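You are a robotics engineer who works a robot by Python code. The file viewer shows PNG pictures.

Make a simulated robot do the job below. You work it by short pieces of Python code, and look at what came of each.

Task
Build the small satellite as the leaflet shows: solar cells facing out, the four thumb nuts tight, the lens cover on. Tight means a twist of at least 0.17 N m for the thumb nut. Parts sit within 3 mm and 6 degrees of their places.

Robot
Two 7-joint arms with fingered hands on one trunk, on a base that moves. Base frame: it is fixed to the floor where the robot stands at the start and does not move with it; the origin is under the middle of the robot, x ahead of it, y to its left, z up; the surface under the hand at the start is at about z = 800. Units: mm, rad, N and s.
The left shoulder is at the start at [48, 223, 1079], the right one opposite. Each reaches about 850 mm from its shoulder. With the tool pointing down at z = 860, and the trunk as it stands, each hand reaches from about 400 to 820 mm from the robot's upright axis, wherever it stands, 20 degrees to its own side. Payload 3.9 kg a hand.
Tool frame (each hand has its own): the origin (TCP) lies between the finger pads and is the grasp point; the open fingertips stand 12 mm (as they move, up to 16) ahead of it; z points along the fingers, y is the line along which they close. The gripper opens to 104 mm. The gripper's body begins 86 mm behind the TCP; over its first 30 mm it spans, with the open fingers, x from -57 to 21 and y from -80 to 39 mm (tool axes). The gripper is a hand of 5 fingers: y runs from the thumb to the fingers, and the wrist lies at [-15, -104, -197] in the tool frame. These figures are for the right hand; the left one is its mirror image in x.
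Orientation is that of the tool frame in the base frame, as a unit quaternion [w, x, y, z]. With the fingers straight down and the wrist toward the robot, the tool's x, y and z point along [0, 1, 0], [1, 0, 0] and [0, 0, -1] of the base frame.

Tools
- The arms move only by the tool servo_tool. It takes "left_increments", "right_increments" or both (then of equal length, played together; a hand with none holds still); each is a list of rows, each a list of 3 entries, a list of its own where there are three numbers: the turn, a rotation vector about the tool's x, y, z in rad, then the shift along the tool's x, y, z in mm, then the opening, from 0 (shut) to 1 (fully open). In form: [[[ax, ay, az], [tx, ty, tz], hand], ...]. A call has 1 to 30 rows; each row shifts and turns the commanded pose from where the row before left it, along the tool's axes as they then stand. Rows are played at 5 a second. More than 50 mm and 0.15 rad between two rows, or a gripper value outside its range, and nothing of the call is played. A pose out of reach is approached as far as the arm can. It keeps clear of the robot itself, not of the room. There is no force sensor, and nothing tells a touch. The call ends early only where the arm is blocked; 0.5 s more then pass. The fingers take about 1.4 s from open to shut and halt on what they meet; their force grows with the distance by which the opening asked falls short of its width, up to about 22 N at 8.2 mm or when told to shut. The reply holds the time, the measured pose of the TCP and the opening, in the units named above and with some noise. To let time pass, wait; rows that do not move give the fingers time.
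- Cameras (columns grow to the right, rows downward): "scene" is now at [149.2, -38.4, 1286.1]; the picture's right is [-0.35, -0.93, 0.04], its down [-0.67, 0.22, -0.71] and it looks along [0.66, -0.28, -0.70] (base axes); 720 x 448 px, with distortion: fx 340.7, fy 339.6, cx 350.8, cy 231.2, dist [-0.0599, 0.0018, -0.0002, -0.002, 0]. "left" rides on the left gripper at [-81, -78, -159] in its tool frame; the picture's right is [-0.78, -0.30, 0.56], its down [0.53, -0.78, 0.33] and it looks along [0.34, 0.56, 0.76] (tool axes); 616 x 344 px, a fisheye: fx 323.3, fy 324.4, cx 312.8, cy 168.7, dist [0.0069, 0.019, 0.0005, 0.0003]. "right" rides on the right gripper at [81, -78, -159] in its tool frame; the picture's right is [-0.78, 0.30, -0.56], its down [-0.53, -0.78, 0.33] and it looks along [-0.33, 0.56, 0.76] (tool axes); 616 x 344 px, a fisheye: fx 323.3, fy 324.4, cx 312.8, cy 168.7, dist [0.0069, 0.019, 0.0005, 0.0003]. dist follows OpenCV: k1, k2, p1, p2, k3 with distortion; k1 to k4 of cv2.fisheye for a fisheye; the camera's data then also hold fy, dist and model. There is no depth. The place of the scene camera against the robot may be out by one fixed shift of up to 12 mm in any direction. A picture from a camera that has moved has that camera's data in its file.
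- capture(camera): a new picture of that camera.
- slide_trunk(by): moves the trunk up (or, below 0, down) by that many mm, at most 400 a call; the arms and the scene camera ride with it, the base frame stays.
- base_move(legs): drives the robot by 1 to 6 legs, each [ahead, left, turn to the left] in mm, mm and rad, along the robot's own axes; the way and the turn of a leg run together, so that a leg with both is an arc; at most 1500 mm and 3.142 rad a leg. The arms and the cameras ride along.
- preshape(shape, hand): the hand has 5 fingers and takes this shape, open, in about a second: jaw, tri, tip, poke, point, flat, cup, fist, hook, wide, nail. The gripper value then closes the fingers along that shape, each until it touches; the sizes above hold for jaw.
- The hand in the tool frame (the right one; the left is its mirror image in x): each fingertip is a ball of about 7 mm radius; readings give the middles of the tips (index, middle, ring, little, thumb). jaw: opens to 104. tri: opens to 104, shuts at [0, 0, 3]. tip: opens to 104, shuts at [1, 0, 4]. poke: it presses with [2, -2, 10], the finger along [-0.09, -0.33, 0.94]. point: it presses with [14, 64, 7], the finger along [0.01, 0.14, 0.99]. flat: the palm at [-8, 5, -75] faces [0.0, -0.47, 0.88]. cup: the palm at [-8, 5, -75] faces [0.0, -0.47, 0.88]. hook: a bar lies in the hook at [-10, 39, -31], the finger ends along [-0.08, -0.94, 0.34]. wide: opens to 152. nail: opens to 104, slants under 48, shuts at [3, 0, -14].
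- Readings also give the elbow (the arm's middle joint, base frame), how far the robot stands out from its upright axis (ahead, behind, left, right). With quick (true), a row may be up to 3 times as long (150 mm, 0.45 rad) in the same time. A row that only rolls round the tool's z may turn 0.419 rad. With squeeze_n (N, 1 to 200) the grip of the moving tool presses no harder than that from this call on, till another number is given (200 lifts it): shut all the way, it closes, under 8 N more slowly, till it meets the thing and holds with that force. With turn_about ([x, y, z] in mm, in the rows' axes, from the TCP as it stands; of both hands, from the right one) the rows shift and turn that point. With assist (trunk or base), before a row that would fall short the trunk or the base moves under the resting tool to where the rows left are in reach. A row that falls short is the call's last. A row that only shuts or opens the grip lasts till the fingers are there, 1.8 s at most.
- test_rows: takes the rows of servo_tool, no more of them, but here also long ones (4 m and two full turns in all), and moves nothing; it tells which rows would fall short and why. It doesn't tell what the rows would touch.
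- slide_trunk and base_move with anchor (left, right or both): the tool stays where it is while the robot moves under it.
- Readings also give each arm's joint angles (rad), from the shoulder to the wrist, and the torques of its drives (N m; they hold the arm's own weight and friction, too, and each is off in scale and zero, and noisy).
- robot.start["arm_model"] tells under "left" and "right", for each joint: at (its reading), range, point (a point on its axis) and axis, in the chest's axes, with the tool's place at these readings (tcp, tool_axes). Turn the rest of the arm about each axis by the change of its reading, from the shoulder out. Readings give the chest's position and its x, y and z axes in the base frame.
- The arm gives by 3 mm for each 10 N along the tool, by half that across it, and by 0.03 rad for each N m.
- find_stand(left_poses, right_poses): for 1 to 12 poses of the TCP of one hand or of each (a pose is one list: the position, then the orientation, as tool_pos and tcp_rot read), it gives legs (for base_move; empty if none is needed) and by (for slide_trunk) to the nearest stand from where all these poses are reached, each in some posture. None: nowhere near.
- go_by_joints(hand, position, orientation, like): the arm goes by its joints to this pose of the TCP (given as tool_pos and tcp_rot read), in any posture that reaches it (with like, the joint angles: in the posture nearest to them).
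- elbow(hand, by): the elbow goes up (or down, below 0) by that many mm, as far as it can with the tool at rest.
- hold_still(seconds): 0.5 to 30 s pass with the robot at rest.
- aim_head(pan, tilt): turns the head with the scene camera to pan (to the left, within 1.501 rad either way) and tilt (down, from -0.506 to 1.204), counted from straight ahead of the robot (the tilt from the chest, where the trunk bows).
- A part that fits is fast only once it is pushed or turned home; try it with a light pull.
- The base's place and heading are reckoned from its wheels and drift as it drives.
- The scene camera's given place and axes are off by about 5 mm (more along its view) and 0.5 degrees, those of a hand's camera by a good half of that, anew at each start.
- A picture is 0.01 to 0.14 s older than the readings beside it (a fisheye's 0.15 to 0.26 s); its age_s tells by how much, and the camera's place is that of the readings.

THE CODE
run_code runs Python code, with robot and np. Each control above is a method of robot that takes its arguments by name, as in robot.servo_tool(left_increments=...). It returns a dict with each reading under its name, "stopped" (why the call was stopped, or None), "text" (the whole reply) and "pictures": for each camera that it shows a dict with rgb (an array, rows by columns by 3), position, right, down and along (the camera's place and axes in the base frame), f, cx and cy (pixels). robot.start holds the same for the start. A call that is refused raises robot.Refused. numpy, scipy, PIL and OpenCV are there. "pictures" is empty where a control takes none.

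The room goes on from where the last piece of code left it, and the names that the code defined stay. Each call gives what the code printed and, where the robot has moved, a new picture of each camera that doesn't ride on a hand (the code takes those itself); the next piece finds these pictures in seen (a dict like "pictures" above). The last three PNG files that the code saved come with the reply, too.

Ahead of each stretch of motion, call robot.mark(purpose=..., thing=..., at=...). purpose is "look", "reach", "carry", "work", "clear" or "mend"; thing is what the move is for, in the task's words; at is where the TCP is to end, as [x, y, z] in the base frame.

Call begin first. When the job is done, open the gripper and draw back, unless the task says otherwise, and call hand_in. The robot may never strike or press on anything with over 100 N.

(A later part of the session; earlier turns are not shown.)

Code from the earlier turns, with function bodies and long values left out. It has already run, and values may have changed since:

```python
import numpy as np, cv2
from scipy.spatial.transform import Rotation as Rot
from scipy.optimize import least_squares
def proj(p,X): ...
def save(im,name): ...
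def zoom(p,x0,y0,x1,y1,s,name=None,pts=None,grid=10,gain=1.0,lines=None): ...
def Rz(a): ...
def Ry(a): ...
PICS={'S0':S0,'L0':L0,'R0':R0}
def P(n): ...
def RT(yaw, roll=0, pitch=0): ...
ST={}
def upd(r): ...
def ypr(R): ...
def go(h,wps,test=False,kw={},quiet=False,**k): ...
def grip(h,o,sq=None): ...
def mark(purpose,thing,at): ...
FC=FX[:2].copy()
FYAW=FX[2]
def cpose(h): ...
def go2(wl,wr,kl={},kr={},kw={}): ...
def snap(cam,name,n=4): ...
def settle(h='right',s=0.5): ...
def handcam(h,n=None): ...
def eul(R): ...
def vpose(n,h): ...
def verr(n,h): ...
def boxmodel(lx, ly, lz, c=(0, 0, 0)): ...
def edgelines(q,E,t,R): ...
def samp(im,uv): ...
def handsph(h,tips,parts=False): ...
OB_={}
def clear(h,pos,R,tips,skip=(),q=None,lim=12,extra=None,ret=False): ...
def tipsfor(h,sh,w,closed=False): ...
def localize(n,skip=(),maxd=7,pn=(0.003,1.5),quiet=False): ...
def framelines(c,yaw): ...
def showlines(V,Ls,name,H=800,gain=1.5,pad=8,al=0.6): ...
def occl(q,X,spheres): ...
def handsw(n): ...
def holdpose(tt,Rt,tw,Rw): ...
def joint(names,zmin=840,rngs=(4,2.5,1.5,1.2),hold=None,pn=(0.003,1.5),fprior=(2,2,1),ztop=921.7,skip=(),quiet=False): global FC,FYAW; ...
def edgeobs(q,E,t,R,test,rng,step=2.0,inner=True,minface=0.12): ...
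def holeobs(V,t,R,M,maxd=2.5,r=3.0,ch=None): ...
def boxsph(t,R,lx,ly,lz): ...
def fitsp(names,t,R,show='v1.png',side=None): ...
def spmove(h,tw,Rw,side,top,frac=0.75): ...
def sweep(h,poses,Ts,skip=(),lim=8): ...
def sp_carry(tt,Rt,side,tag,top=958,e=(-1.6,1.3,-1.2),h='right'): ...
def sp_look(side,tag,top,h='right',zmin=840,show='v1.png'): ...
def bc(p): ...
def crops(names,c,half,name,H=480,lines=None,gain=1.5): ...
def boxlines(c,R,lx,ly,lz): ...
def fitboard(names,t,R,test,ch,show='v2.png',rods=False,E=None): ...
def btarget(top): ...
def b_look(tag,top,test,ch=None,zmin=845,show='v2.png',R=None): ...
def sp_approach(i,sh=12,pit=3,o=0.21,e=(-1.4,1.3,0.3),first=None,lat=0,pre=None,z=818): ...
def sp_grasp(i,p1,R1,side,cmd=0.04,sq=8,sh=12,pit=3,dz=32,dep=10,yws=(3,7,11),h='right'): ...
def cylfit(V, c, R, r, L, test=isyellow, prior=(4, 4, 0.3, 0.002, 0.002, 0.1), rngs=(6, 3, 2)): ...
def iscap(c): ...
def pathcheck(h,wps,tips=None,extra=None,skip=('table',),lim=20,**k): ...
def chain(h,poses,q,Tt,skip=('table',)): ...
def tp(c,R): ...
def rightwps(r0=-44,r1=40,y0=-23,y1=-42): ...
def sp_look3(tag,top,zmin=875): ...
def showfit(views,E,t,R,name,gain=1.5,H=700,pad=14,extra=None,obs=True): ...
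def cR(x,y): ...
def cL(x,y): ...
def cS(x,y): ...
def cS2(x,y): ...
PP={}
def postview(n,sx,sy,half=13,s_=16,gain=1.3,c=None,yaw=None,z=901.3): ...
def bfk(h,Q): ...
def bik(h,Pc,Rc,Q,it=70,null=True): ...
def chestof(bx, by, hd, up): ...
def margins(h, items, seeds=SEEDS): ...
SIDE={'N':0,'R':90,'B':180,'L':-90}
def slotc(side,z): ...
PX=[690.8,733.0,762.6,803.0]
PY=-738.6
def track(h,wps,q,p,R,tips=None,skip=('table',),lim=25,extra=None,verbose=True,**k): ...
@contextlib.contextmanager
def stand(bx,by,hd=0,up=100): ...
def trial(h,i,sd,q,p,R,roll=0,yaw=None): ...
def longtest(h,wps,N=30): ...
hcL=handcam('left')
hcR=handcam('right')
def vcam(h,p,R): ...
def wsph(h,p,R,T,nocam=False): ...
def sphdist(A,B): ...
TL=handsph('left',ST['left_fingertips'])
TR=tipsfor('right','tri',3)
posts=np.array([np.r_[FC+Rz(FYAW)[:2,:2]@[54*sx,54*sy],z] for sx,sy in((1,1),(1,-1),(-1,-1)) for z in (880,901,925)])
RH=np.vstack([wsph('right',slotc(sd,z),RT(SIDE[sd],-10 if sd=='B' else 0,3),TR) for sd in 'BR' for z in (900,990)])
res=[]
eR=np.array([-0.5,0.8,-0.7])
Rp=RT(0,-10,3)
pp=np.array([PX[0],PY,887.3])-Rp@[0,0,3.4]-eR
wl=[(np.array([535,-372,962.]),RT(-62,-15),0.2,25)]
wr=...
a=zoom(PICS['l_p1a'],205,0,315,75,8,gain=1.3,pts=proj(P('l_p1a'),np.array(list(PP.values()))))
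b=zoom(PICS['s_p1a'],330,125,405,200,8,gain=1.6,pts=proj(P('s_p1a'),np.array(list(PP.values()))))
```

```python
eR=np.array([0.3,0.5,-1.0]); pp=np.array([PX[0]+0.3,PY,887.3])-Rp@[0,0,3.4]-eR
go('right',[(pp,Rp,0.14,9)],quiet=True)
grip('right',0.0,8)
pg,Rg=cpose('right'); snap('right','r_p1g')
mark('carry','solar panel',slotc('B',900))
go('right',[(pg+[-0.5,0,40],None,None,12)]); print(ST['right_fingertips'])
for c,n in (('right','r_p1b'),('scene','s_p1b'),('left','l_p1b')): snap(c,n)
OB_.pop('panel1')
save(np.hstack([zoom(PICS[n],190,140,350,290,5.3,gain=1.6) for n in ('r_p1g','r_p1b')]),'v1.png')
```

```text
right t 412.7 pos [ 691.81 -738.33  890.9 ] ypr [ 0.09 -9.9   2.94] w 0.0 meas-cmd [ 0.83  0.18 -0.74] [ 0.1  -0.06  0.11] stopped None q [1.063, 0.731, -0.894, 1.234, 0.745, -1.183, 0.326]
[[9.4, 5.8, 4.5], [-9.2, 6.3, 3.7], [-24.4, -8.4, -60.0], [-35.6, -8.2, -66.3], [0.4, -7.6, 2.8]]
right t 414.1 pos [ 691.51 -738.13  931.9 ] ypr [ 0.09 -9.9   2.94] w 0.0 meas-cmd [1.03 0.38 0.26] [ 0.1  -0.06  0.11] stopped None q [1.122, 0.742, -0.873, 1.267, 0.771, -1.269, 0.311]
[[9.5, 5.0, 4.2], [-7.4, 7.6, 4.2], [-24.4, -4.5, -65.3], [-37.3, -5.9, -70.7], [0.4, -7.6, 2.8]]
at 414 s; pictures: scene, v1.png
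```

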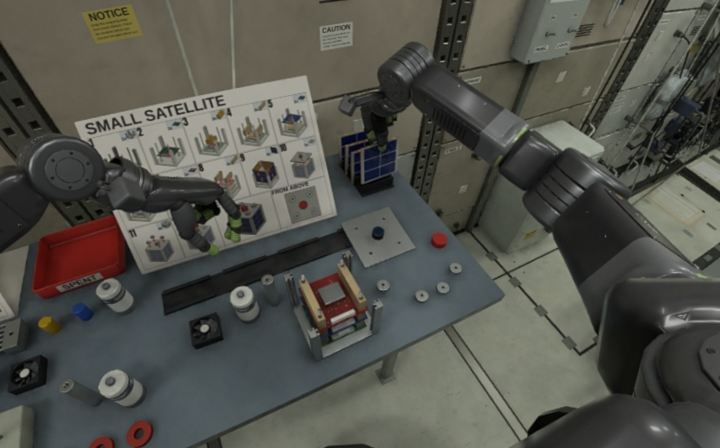

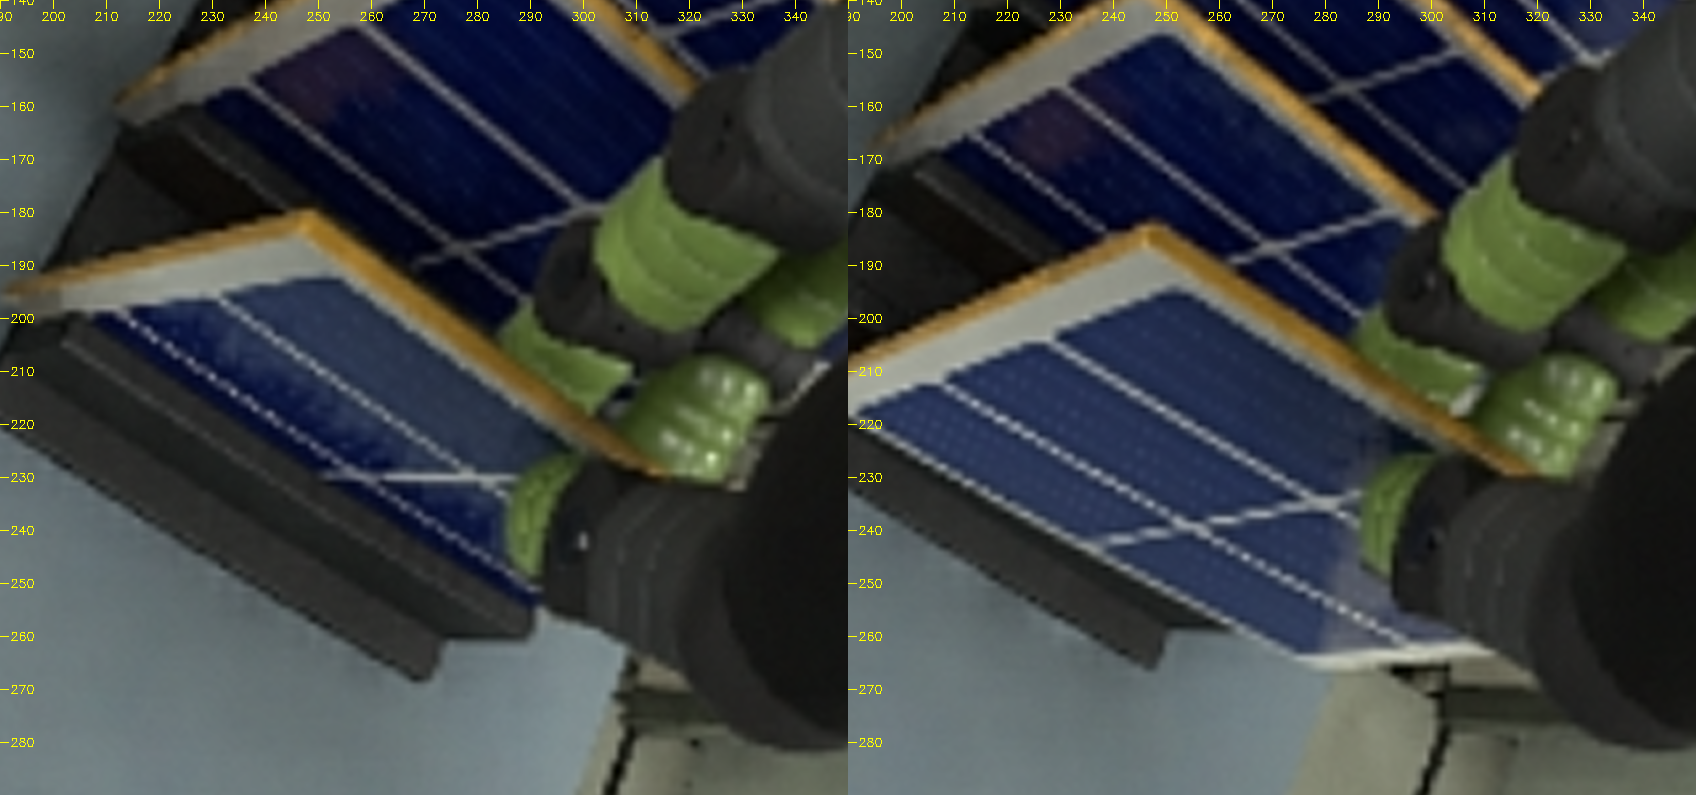

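```python
code=r'''
PD=dict(W=97.6,H=92.,T=3.0,cw=43.0,ct=3.6,cb=3.6,g1=31.8,g2=60.2)
def plines(D):
    # origin: middle of the top edge; x toward the brown side, y along the width, z up. (p0,p1,kind,normal of the face(s),outward direction in the image)
    w,H,x=D['W']/2,D['H'],-D['T']/2; cw,ct,cb=D['cw'],D['ct'],D['cb']; F=(-1,0,0); L=[]
    L+=[((x,0,-ct-2),(x,0,-H+cb+2),'ridge',F,None)]
    for g in (D['g1'],D['g2']): L+=[((x,-cw+2,-g),(x,cw-2,-g),'ridge',F,None)]
    for s in(-1,1): L+=[((x,s*cw,-ct-1),(x,s*cw,-H+cb+1),'cell',F,(0,s,0))]
    L+=[((x,-cw+1,-ct),(x,cw-1,-ct),'cell',F,(0,0,1)),((x,-cw+1,-H+cb),(x,cw-1,-H+cb),'cell',F,(0,0,-1))]
    L+=[((0,-w+2,0),(0,w-2,0),'brown',(0,0,1),None)]
    for s in(-1,1): L+=[((0,s*w,-2),(0,s*w,-H+2),'brown',(0,s,0),None)]
    for p0,p1,n1,n2 in boxmodel(D['T'],D['W'],D['H']):
        if np.linalg.norm(p1-p0)>10: d=(p1-p0)/np.linalg.norm(p1-p0); L+=[(p0+2*d,p1-2*d,'sil',n1,n2)]
    return [(np.array(a,float),np.array(b,float),k,np.array(n,float),None if o is None else np.array(o,float)) for a,b,k,n,o in L]
def pobs(q,D,t,R,rng,sph,zcut=None,kinds=None,step=3.):
    im=q['rgb'].astype(np.float32); O=[]; Hh,Ww=im.shape[:2]
    for li,(p0,p1,kind,n,o) in enumerate(plines(D)):
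        if kinds and kind not in kinds: continue
        v=q['position']-(R@(p0+p1)/2+t); v/=np.linalg.norm(v); a=(R@n)@v; fr=-(R[:,0]@v)
        if kind=='sil':
            b=(R@o)@v
            if a*b>0: continue
        elif kind=='brown':
            if a<0.25 or fr<-0.06: continue
        elif a<0.2: continue
        Ln=np.linalg.norm(p1-p0); s=np.arange(0,Ln+.01,step)/Ln; X=(p0+s[:,None]*(p1-p0))@R.T+t; uv=proj(q,X)
        d=proj(q,X+R@(p1-p0)/Ln*.5)-uv; d/=np.linalg.norm(d,axis=1,keepdims=True); nn=np.stack([-d[:,1],d[:,0]],1)
        if o is not None: nn*=np.sign(((proj(q,X+R@(o+(n if kind=='sil' else 0))*.5)-uv)*nn).sum(1))[:,None]
        ok=(uv[:,0]>4)&(uv[:,0]<Ww-5)&(uv[:,1]>4)&(uv[:,1]<Hh-5)
        vv=X-q['position']; ok&=~occl(q,X-8*vv/np.linalg.norm(vv,axis=1,keepdims=True),sph)
        if zcut is not None: ok&=X[:,2]>zcut
        k=np.arange(-rng-4,rng+4.01,.25); C=sum(samp(im,(uv+e*d)[:,None]+k[None,:,None]*nn[:,None]) for e in(-1,0,1))/3
        sc=np.zeros(C.shape[:2]); rg_=(C[...,0]+C[...,1])/2
        if kind=='ridge': sc[:,7:-7]=rg_[:,7:-7]-np.maximum(rg_[:,:-14],rg_[:,14:])*.5-np.minimum(rg_[:,:-14],rg_[:,14:])*.5; th=5
        elif kind=='brown': br=C[...,0]-C[...,2]; sc[:,12:-12]=br[:,12:-12]-(br[:,:-24]+br[:,24:])/2; th=6
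        elif kind=='cell': sc[:,2:-2]=rg_[:,4:]-rg_[:,:-4]; th=5
        else: sc[:,2:-2]=np.linalg.norm(C[:,4:]-C[:,:-4],axis=2); th=7
        m=np.abs(k)<=rng
        for i in np.where(ok)[0]:
            j=np.where(m,sc[i],-1).argmax()
            if sc[i,j]<th or sc[i,j]<max(sc[i,j-1],sc[i,j+1]): continue
            w=np.clip(sc[i,j-3:j+4]-.6*sc[i,j],0,None); O.append((li,s[i],uv[i]+(w*k[j-3:j+4]).sum()/w.sum()*nn[i],nn[i],dict(ridge=1,brown=.8,cell=.6,sil=.5)[kind]))
    return O
def pfit(V,t,R,rngs=(5,3,2,1.3),prior=(4,4,4,.1,.1,.1),dims=None,zcut=None,quiet=False,sph=None,kinds=None):
    t0=np.array(t,float); R0=R; dk=list(dims or {}); x=np.zeros(6+len(dk)); pr=np.r_[prior,[dims[k] for k in dk]]
    SP=[]
    for q in V:
        s_=sph if sph is not None else handsw(q['name']).copy(); s_=s_.copy(); s_[:,3]-=1; SP.append(s_)
    def cur(x): return t0+x[:3],Rot.from_rotvec(x[3:6]).as_matrix()@R0,{**PD,**{k:PD[k]+x[6+i] for i,k in enumerate(dk)}}
    for rng in rngs:
        t,R,D=cur(x); OB=[]
        for q,sp in zip(V,SP):
            o=pobs(q,D,t,R,rng if q['model']=='fisheye' else max(1.1,rng*.6),sp,zcut,kinds=(kinds or (('ridge','brown','cell') if rng>3.5 and (q['position']-t)@R[:,0]<0 else None)))
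            if o: OB.append((q,*[np.array(z) for z in zip(*o)]))
        def f(x):
            t,R,D=cur(x); L=plines(D); A=np.array([l[0] for l in L]); B=np.array([l[1] for l in L])
            return np.concatenate([((proj(q,(A[li]+s[:,None]*(B-A)[li])@R.T+t)-U)*N).sum(1)*w/.25 for q,li,s,U,N,w in OB]+[x/pr*3])
        sol=least_squares(f,x,loss='soft_l1' if rng>2.5 else 'cauchy',f_scale=1.3,x_scale=[1,1,1,.01,.01,.01]+[1]*len(dk)); x=sol.x
    t,R,D=cur(x); pfit.OB=OB; pfit.D=D; pfit.n=int((np.abs(sol.fun)<1.2).sum())
    if not quiet: print('panel',t,eul(R),'n',[len(o[1]) for o in OB],'good',pfit.n,'med %.2f'%(np.median(np.abs(sol.fun))*.25),{k:round(D[k],2) for k in dk} or '')
    return t,R
def pshow(V,t,R,name,H=620,gain=1.5,pad=10,extra=(),D=None,al=0.5):
    ims=[]; D=D or pfit.D
    for q in V:
        fr=(q['position']-t)@R[:,0]<0
        L=edgelines(q,boxmodel(D['T'],D['W'],D['H']),t,R)+[proj(q,np.linspace(a,b,6)@R.T+t) for a,b,k,n,o in plines(D) if k in('ridge','cell') and fr]
        A=np.concatenate(L); L+=[proj(q,e) for e in extra]; lo=A.min(0)-pad; hi=A.max(0)+pad; s=min(H/(hi[1]-lo[1]),800/(hi[0]-lo[0]))
        c=(al*zoom(q,*lo,*hi,s,gain=gain,lines=L)+(1-al)*zoom(q,*lo,*hi,s,gain=gain)).astype(np.uint8)
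        for qq,li,s_,U,N,w in pfit.OB:
            if qq.get('name')==q.get('name'):
                for u in U: cv2.circle(c,(int((u[0]-lo[0])*s),int((u[1]-lo[1])*s)),1,(255,0,255),-1)
        ims.append(np.pad(c,((0,H+2-c.shape[0]),(0,4),(0,0))))
    im=np.hstack(ims)
    if im.shape[1]>1800: im=cv2.resize(im,None,fx=1800/im.shape[1],fy=1800/im.shape[1],interpolation=cv2.INTER_AREA)
    save(im,name)
'''
exec(code); open('lib.py','a').write(code)
joint(['s_p1b','l_p1b'],zmin=903); localize('r_p1b'); e_=verr('r_p1b','right')
V=[P('r_p1b'),P('s_p1b'),P('l_p1b')]; best=None
for a in (4,8,12,16):
    R_=Ry(a); t_=np.array([PX[0],PY,927.5])+R_@[0,0,9]
    t_,R_=pfit(V[:1],t_,R_,prior=(3,3,2,.05,.1,.05))
    if best is None or pfit.n>best[0]: best=(pfit.n,t_,R_)
tw,Rw=pfit(V,best[1],best[2],rngs=(3,2,1.3),dims=dict(W=3,H=3,cw=3,ct=2,cb=2,g1=2,g2=2,T=1))
pshow(V,tw,Rw,'v1.png')
```

```text
frame [ 416.76 -503.09    0.62] [('s_p1b', 120, 12, [-1.1, 1.1, -1.2, 1.0, 0.6, -0.0]), ('l_p1b', 99, 8, [2.8, 1.1, 3.1, -1.3, -0.8, 0.1])]
r_p1b loc 2 med 0.12 [-0.02  0.45  1.27 -0.52 -0.31 -0.56] bad set()
vision [ 691.64 -739.46  930.12] [ 0.16 -9.93  2.97] vis-cmd [ 1.16 -0.95 -1.52] [ 0.07 -0.03  0.17]
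panel [ 689.19 -738.55  937.07] [ 3.11 -0.09  4.99] n [276] good 242 med 0.14 
panel [ 689.18 -738.54  937.13] [ 3.11 -0.08  5.  ] n [277] good 239 med 0.14 
panel [ 691.8  -739.13  942.31] [4.31 3.81 9.21] n [202] good 137 med 0.21 
panel [ 692.63 -740.75  935.76] [ 2.15  8.27 15.43] n [140] good 101 med 0.13 
panel [ 689.   -738.47  937.56] [ 3.15 -0.32  4.69] n [279, 329, 183] good 641 med 0.11 {'W': np.float64(97.83), 'H': np.float64(94.33), 'cw': np.float64(42.31), 'ct': np.float64(3.46), 'cb': np.float64(5.06), 'g1': np.float64(31.92), 'g2': np.float64(61.69), 'T': np.float64(2.88)}
at 414 s; pictures: v1.png
```

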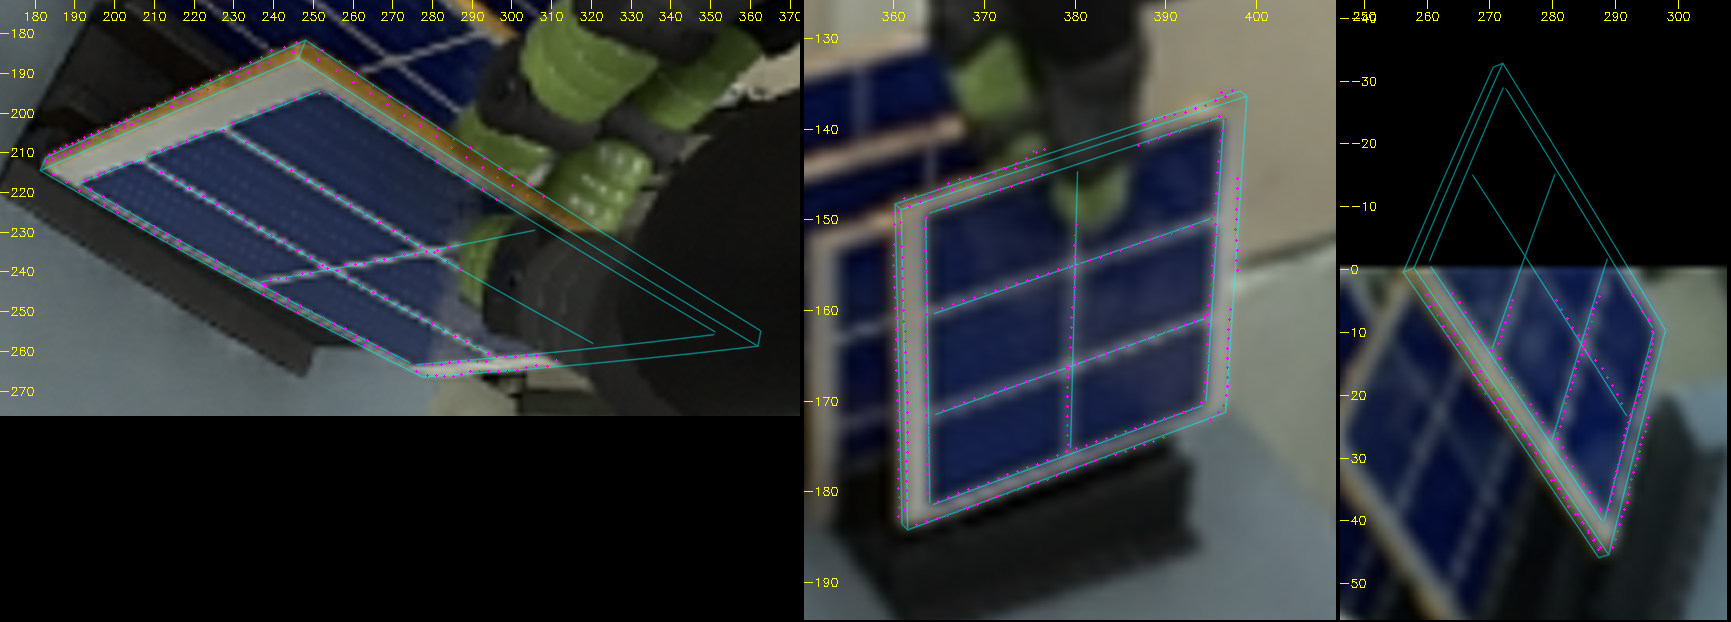

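```python
PD.update(W=97.8,H=94.,T=2.9,cw=42.3,ct=3.7,cb=4.6,g1=32.0,g2=61.6)
tw,Rw=pfit(V,tw,Rw,rngs=(2,1.3))
pv,Rv=vpose('r_p1b','right'); tt,Rt=Rv.T@(tw-pv),Rv.T@Rw; print('in tool',tt,eul(Rt))
def ptarget(sd,bot): return slotc(sd,bot+PD['H']),Rz(FYAW+SIDE[sd])
def psph(t,R):
    y,z=np.meshgrid(np.linspace(-46,46,12),np.linspace(-3,-91,12)); return np.c_[np.c_[0*y.ravel(),y.ravel(),z.ravel()]@R.T+t,np.full(y.size,3.)]
t2,R2=ptarget('B',908); p_,R_=holdpose(tt,Rt,t2,R2); eR=np.array([-1,1,-0.7]); p_=p_-eR; print(p_,ypr(R_))
pc,Rc=cpose('right'); yB=ypr(R_)
wps=[(pc+[-45,5,40],RT(15,-10,1),None,26),(np.array([570,-660,1003.]),RT(85,-10,0),None,36),(p_+[25,-25,14],RT(165,yB[1],yB[2]),None,30),(p_+[0,0,8],R_,None,16),(p_,R_,None,8)]
pathcheck('right',wps,extra=psph(tt,Rt),lim=20,w=0.135,blend=30)
go('right',wps,test=True,w=0.135,blend=30)
```

```text
panel [ 689.03 -738.46  937.6 ] [ 3.17 -0.31  4.72] n [279, 329, 186] good 636 med 0.12 
in tool [-0.3  -2.99 -7.39] [ -93.55   -9.44 -178.81]
[ 469.29 -502.43  995.45] [176.83  -9.35  -1.8 ]
27 rows; margin 0.01 err 1.8 end elbow [ 371. -738. 1139.] q [ 1.44  0.53 -1.28  1.44  2.08 -1.99 -2.07] {'postFR': (7.4, 'held', [469.0, -502.0, 995.0]), 'postFL': (7.4, 'held', [469.0, -502.0, 995.0]), 'rodFR': (16.7, 'held', [469.0, -502.0, 995.0]), 'rodFL': (16.5, 'held', [469.0, -502.0, 995.0]), 'spL': (14.6, 'held', [469.0, -502.0, 995.0]), 'spR': (15.2, 'held', [469.0, -502.0, 995.0])}
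27 every row is in reach
right fingertips at the last pose, as now bent (base frame): [[465.0, -508.0, 990.0], [463.0, -491.0, 993.0], [477.0, -486.0, 1064.0], [480.0, -475.0, 1071.0], [478.0, -500.0, 992.0]]
at 414 s; pictures: scene
```

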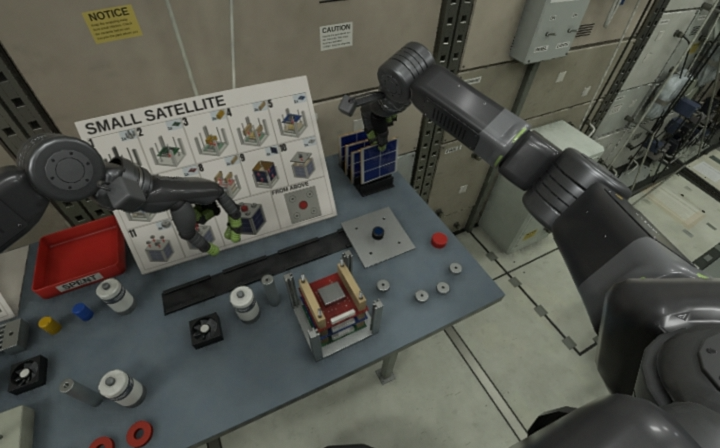

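```python
mark('carry','solar panel',p_-[0,0,95])
go('right',wps,w=0.135,blend=30); settle('right'); print(ST['right_elbow'])
def slotlines(sd):
    R=Rz(FYAW+SIDE[sd]); c=slotc(sd,901.3); return [np.array([[-2.2,s_*45.6,0],[-2.2,s_*49.7,0],[2.2,s_*49.7,0],[2.2,s_*45.6,0]])@R.T+c for s_ in(-1,1)]
def p_rel(sd,tw,Rw):
    R=Rz(FYAW+SIDE[sd]); c=slotc(sd,901.3); w=PD['W']/2
    a=[R.T@(tw+Rw@[0,s_*w,-PD['H']]-c)-[0,s_*w,0] for s_ in(1,-1)]
    print('corner +y (in,along,up)',a[0],'corner -y',a[1],'top',(R.T@(tw-c))[:2],'angles yaw,roll,pitch',eul(R.T@Rw)); return a
def p_look(sd,tag,h,tt,Rt,cams=('right','scene','left'),dims=None,zmin=903,zcut=None,show='v1.png',new=True):
    ns=[c[0]+'_'+tag for c in cams]
    if new:
        for c,n in zip(cams,ns): snap(c,n)
    pc,Rc=cpose(h); hold=psph(pc+Rc@tt,Rc@Rt); hold[:,3]=7
    joint(ns,zmin=zmin,hold=hold); hn=h[0]+'_'+tag; verr(hn,h); pv,Rv=vpose(hn,h); V=[P(n) for n in ns]
    t,R=pfit([P(hn)],pv+Rv@tt,Rv@Rt,prior=(2,2,2,.05,.05,.05),rngs=(4,2.5,1.5),zcut=zcut,quiet=True)
    t,R=pfit(V,t,R,rngs=(2.5,1.5,1.2),dims=dims,zcut=zcut)
    print('in tool',Rv.T@(t-pv),eul(Rv.T@R)); p_rel(sd,t,R)
    pshow(V,t,R,show,extra=slotlines(sd)); return t,R,V
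tw,Rw,V=p_look('B','p1c','right',tt,Rt)
```

```text
right t 420.6 pos [ 467.4  -500.34  996.5 ] ypr [176.69  -9.2   -1.73] w 0.0 meas-cmd [-1.89  2.09  1.05] [-0.15 -0.06 -0.15] stopped None q [1.574, 0.548, -1.508, 1.436, 2.192, -1.873, -2.136]
right t 421.1 pos [ 467.4  -500.44  996.4 ] ypr [176.69  -9.2   -1.73] w 0.0 meas-cmd [-1.89  1.99  0.95] [-0.15 -0.06 -0.15] stopped None q [1.574, 0.548, -1.508, 1.436, 2.192, -1.873, -2.136]
[368.8, -742.5, 1176.8]
frame [ 417.09 -503.47    0.64] [('r_p1c', 95, 7, [-2.2, 0.6, 0.4, -2.7, 3.2, 0.1]), ('s_p1c', 107, 11, [0.1, 1.1, -0.5, 1.1, -0.4, -0.0]), ('l_p1c', 89, 7, [4.8, 0.3, 1.3, 0.5, -3.4, -0.6])]
vision [ 465.29 -499.7   994.89] [176.66  -9.16  -1.9 ] vis-cmd [-3.99  2.72 -0.56] [-0.18  0.12 -0.15]
panel [ 467.21 -500.12  994.23] [-179.95    1.61    2.26] n [278, 73, 146] good 402 med 0.14 
in tool [ 0.4  -1.95  0.54] [ -93.08  -10.86 -176.35]
corner +y (in,along,up) [ 1.36 -0.15  0.41] corner -y [ 0.35 -0.1  -2.33] top [ 4.54 -2.8 ] angles yaw,roll,pitch [-0.59  1.61  2.26]
at 421 s; pictures: scene, v1.png
```

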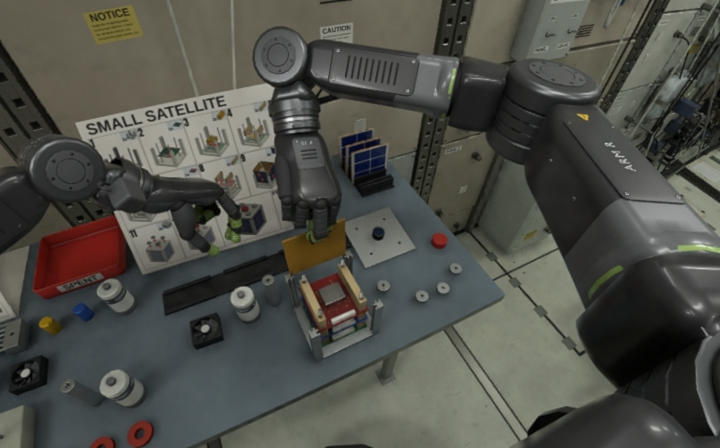

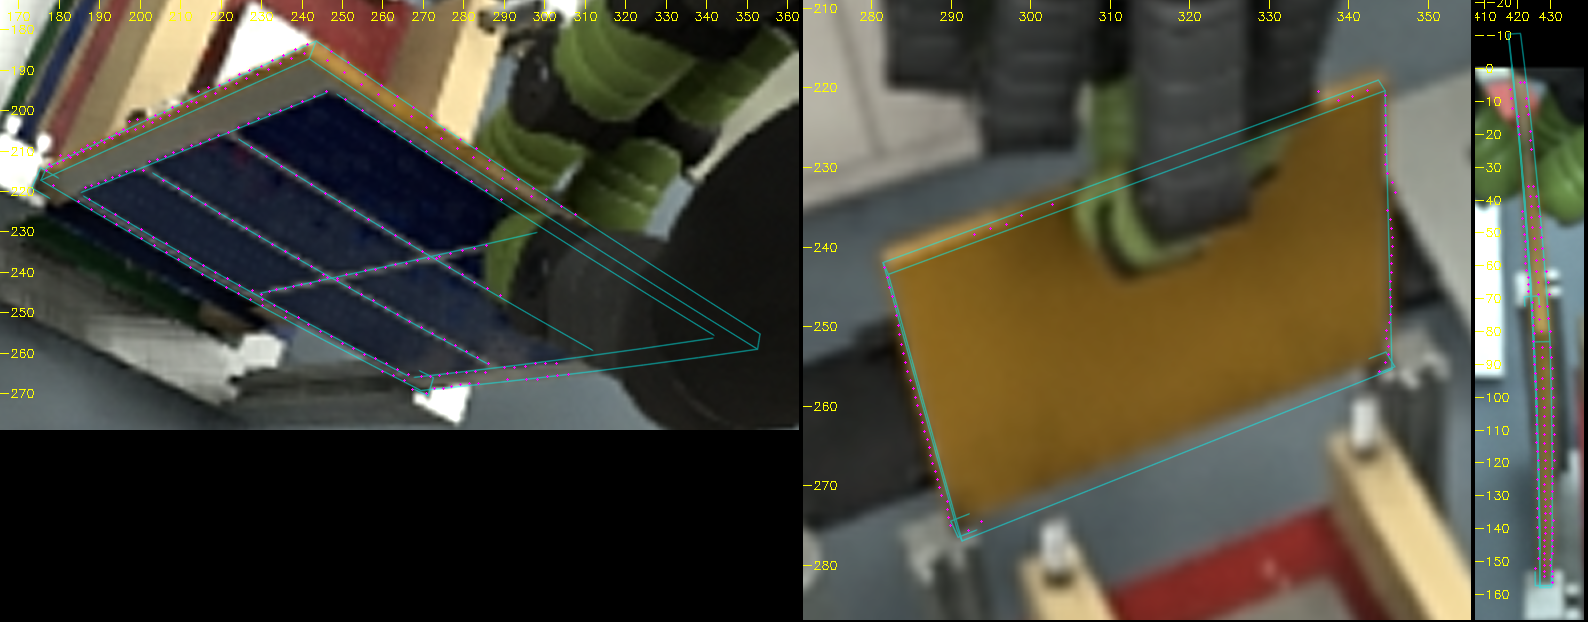

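```python
pv,Rv=vpose('r_p1c','right')
t,R=pfit(V,pv+Rv@tt,Rv@Rt,rngs=(5,3,2,1.3),prior=(2,2,1,.04,.04,.04))
t,R=pfit(V,t,R,rngs=(2,1.3)); print('in tool',Rv.T@(t-pv),eul(Rv.T@R)); p_rel('B',t,R)
for q in V: 
    t_,R_=pfit([q],t,R,rngs=(2,1.3),prior=(3,3,3,.03,.03,.03))
pfit(V,t,R,rngs=(1.3,),quiet=True); pshow(V,t,R,'v1.png',extra=slotlines('B'))
showlines(V,framelines(FC,FYAW),'v2.png',H=600)
```

```text
panel [ 467.22 -500.14  994.27] [-179.93    1.6     2.26] n [280, 73, 146] good 391 med 0.14 
panel [ 467.19 -500.09  994.17] [-179.97    1.61    2.27] n [279, 74, 145] good 396 med 0.13 
in tool [ 0.39 -1.93  0.6 ] [ -93.07  -10.86 -176.34]
corner +y (in,along,up) [ 1.39 -0.17  0.36] corner -y [ 0.36 -0.12 -2.39] top [ 4.57 -2.83] angles yaw,roll,pitch [-0.6   1.61  2.27]
panel [ 468.44 -501.09  996.55] [-179.86    1.62    1.87] n [281] good 254 med 0.10 
panel [ 465.55 -499.67  994.44] [-179.77    1.08    1.94] n [79] good 79 med 0.08 
panel [ 467.36 -499.67  994.09] [-179.66    1.62    2.31] n [145] good 131 med 0.13
at 421 s; pictures: v1.png, v2.png
```

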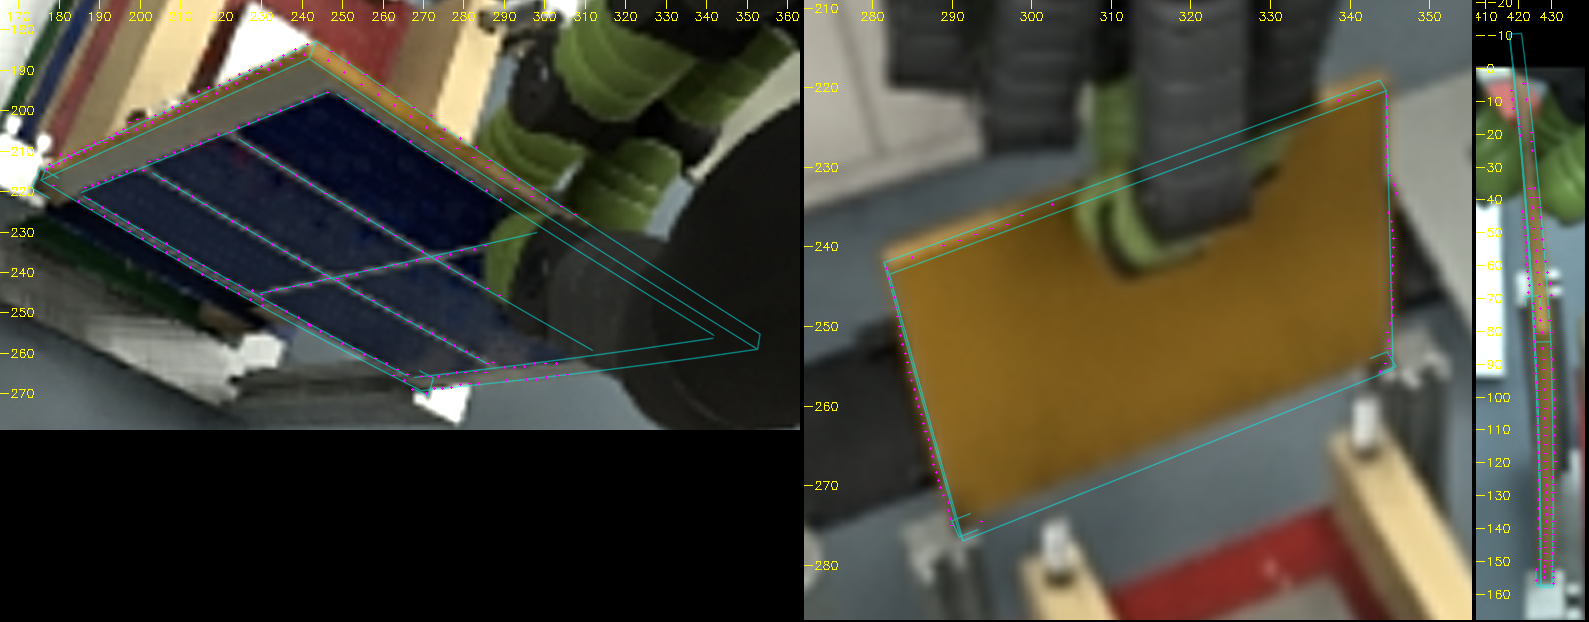

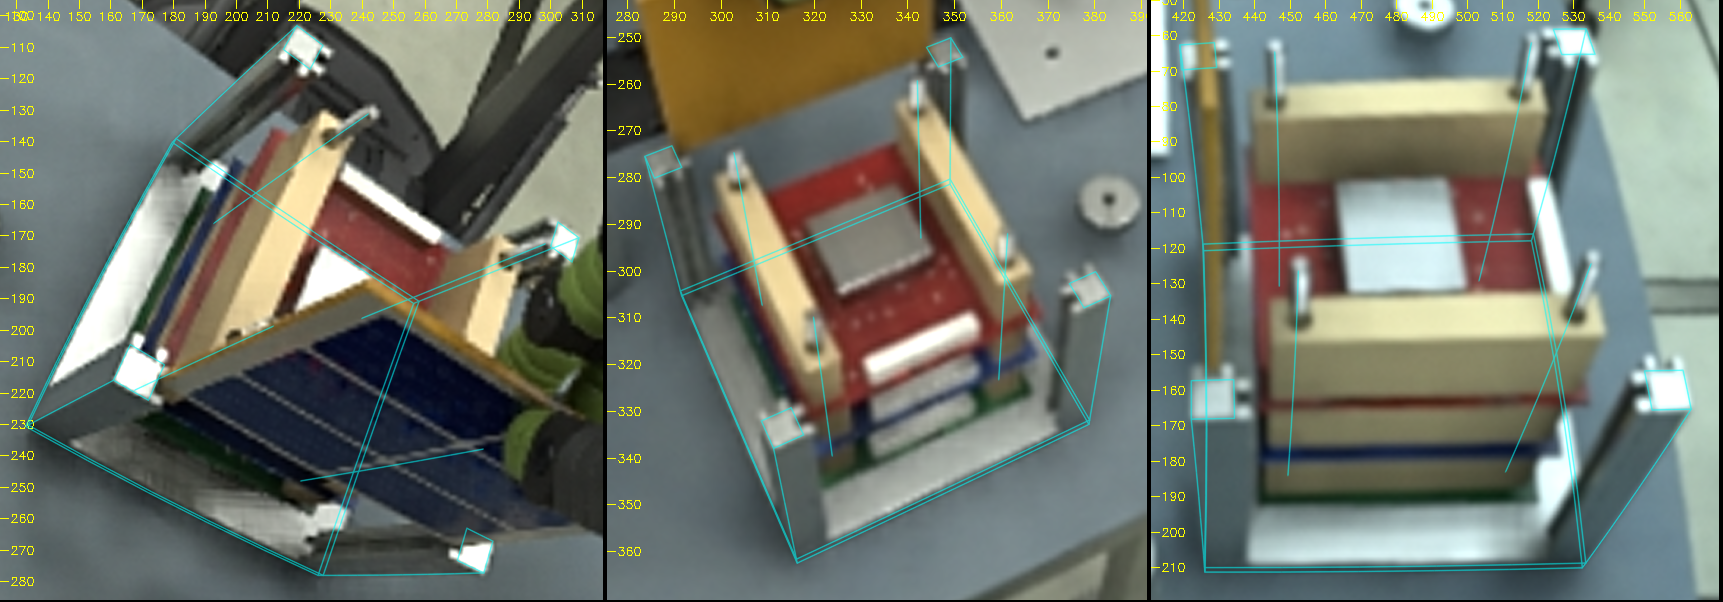

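```python
print(ST['right_fingertips'],ST['right_grip_width'])
t0=t+[0,0,3.5]; R0=Rz(180.2)@Ry(1.5)
t1,R1=pfit([V[1],V[2]],t0,R0,rngs=(4,3,2,1.3),prior=(2,2,3,.03,.03,.03)); p_rel('B',t1,R1)
t2_,R2_=pfit(V,t1,R1,rngs=(2.5,2,1.3)); p_rel('B',t2_,R2_)
t3,R3=pfit(V,t1,R1,rngs=(3,2.5,2,1.3),dims=dict(W=3,H=3,cw=3,ct=2,cb=2,g1=2,g2=2,T=1)); p_rel('B',t3,R3); print('in tool',Rv.T@(t3-pv),eul(Rv.T@R3))
pshow(V,t3,R3,'v1.png',extra=slotlines('B'))
save(np.hstack([zoom(PICS[n],165,160,335,290,5,gain=1.6) for n in ('r_p1b','r_p1c')]),'v2.png')
```

```text
[[9.3, 5.1, 5.6], [-8.3, 6.1, 4.1], [-24.4, -4.5, -65.3], [-37.3, -5.9, -70.7], [0.0, -8.2, 2.4]] 0.0
panel [ 467.27 -500.06  998.33] [-179.57    1.21    2.35] n [107, 140] good 201 med 0.17 
corner +y (in,along,up) [ 0.81 -0.87  4.17] corner -y [ 0.47 -0.85  2.1 ] top [ 4.48 -2.86] angles yaw,roll,pitch [-0.2   1.21  2.35]
panel [ 467.21 -500.12  994.24] [-179.94    1.61    2.26] n [280, 73, 145] good 395 med 0.13 
corner +y (in,along,up) [ 1.35 -0.14  0.42] corner -y [ 0.36 -0.1  -2.32] top [ 4.54 -2.79] angles yaw,roll,pitch [-0.58  1.61  2.26]
panel [ 467.37 -499.73  994.34] [-179.59    2.13    2.44] n [281, 97, 137] good 442 med 0.10 {'W': np.float64(99.17), 'H': np.float64(89.73), 'cw': np.float64(42.98), 'ct': np.float64(3.32), 'cb': np.float64(1.37), 'g1': np.float64(31.5), 'g2': np.float64(60.79), 'T': np.float64(2.88)}
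corner +y (in,along,up) [0.59 0.3  1.02] corner -y [ 0.2   0.37 -2.63] top [ 4.37 -3.18] angles yaw,roll,pitch [-0.23  2.13  2.44]
in tool [-0.   -2.09  0.49] [ -93.44  -11.39 -176.23]
at 421 s; pictures: v1.png, v2.png
```

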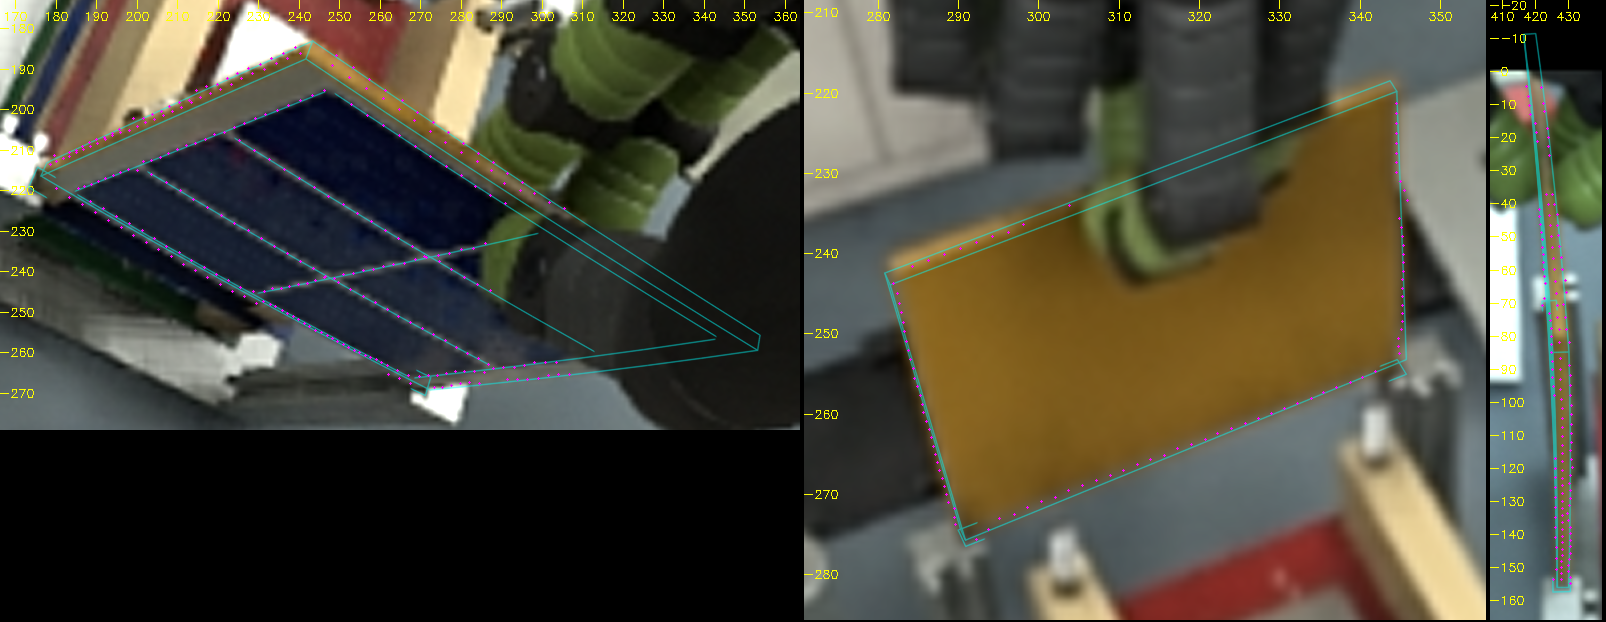

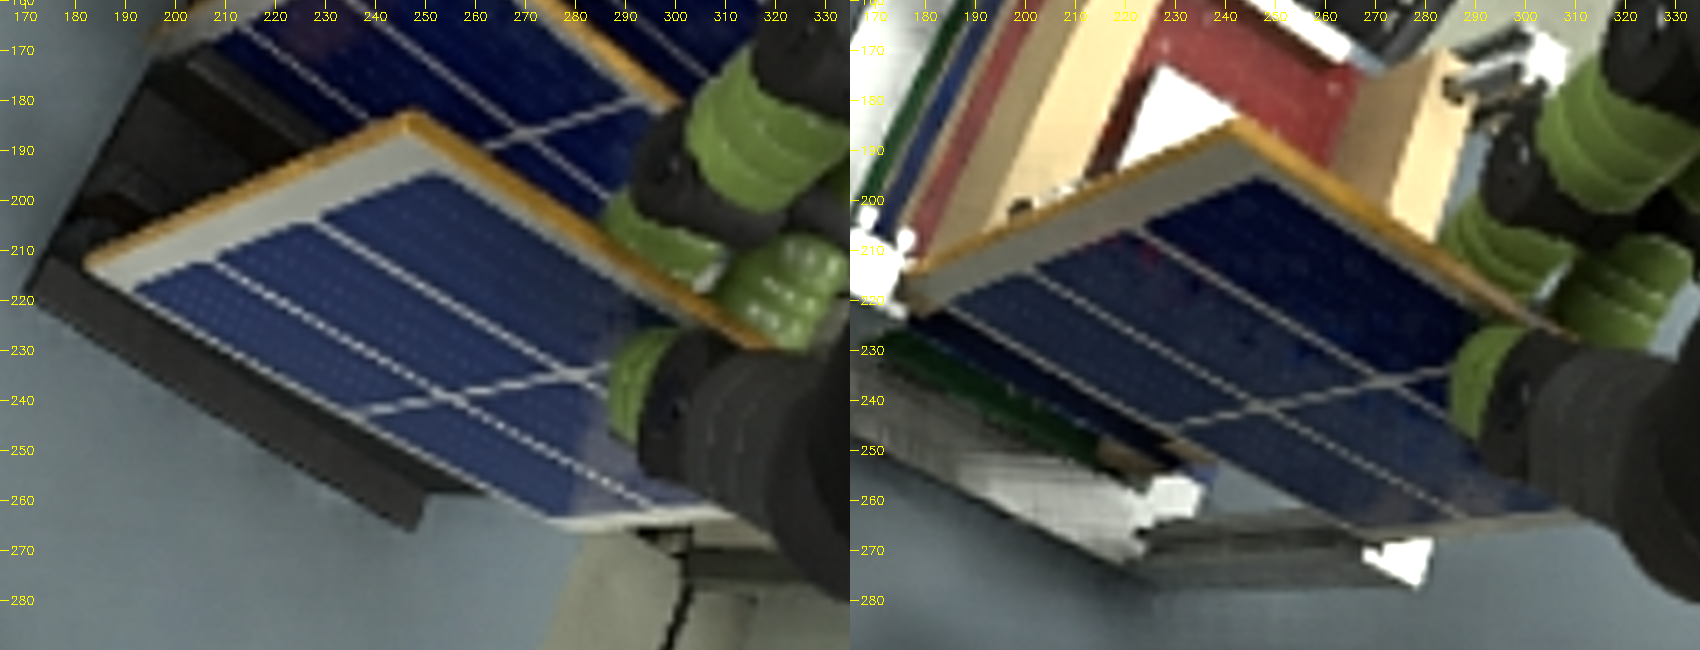

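```python
def postlines(sd):
    R=Rz(FYAW+SIDE[sd]); c=slotc(sd,901.3); L=[]
    for s_ in(-1,1):
        pts=[[-4.9,59.6],[-4.9,45.6],[-2.2,45.6],[-2.2,49.7],[2.2,49.7],[2.2,45.6],[5,45.6],[5,49.7],[9.1,49.7],[9.1,52.5],[5,52.5],[5,56.9],[9.1,56.9],[9.1,59.6],[-4.9,59.6]]
        L.append(np.array([[a,s_*b,0] for a,b in pts])@R.T+c)
    return L
def cornershow(sd,V,t,R,name,half=17,S=400,al=0.35,gain=1.5,D=None):
    D=D or PD; Rs=Rz(FYAW+SIDE[sd]); c=slotc(sd,901.3); rows=[]
    for s_ in(1,-1):
        r=[]
        for q in V:
            X=c+Rs@[0,s_*49,3]; uv=proj(q,X); hp=half*q['f']/np.linalg.norm(X-q['position']); b=(uv[0]-hp,uv[1]-hp,uv[0]+hp,uv[1]+hp); sc=S/(2*hp)
            c0=zoom(q,*b,sc,gain=gain,grid=5); c1=zoom(q,*b,sc,gain=gain,grid=5,lines=[proj(q,l) for l in postlines(sd)])
            if t is not None:
                for l in edgelines(q,boxmodel(D['T'],D['W'],D['H']),t,R): cv2.polylines(c1,[((l-b[:2])*sc*16).round().astype(np.int32)],False,(255,0,255),1,cv2.LINE_AA,4)
            im=((1-al)*c0+al*c1); r.append(cv2.resize(im,(S,S)))
        rows.append(np.hstack(r))
    save(np.vstack(rows),name)
cornershow('B',V,t1,R1,'v1.png',S=560,al=0.45)
cornershow('B',V,None,None,'v2.png',S=560,al=0.0)
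```

```text
at 421 s; pictures: v1.png, v2.png
```

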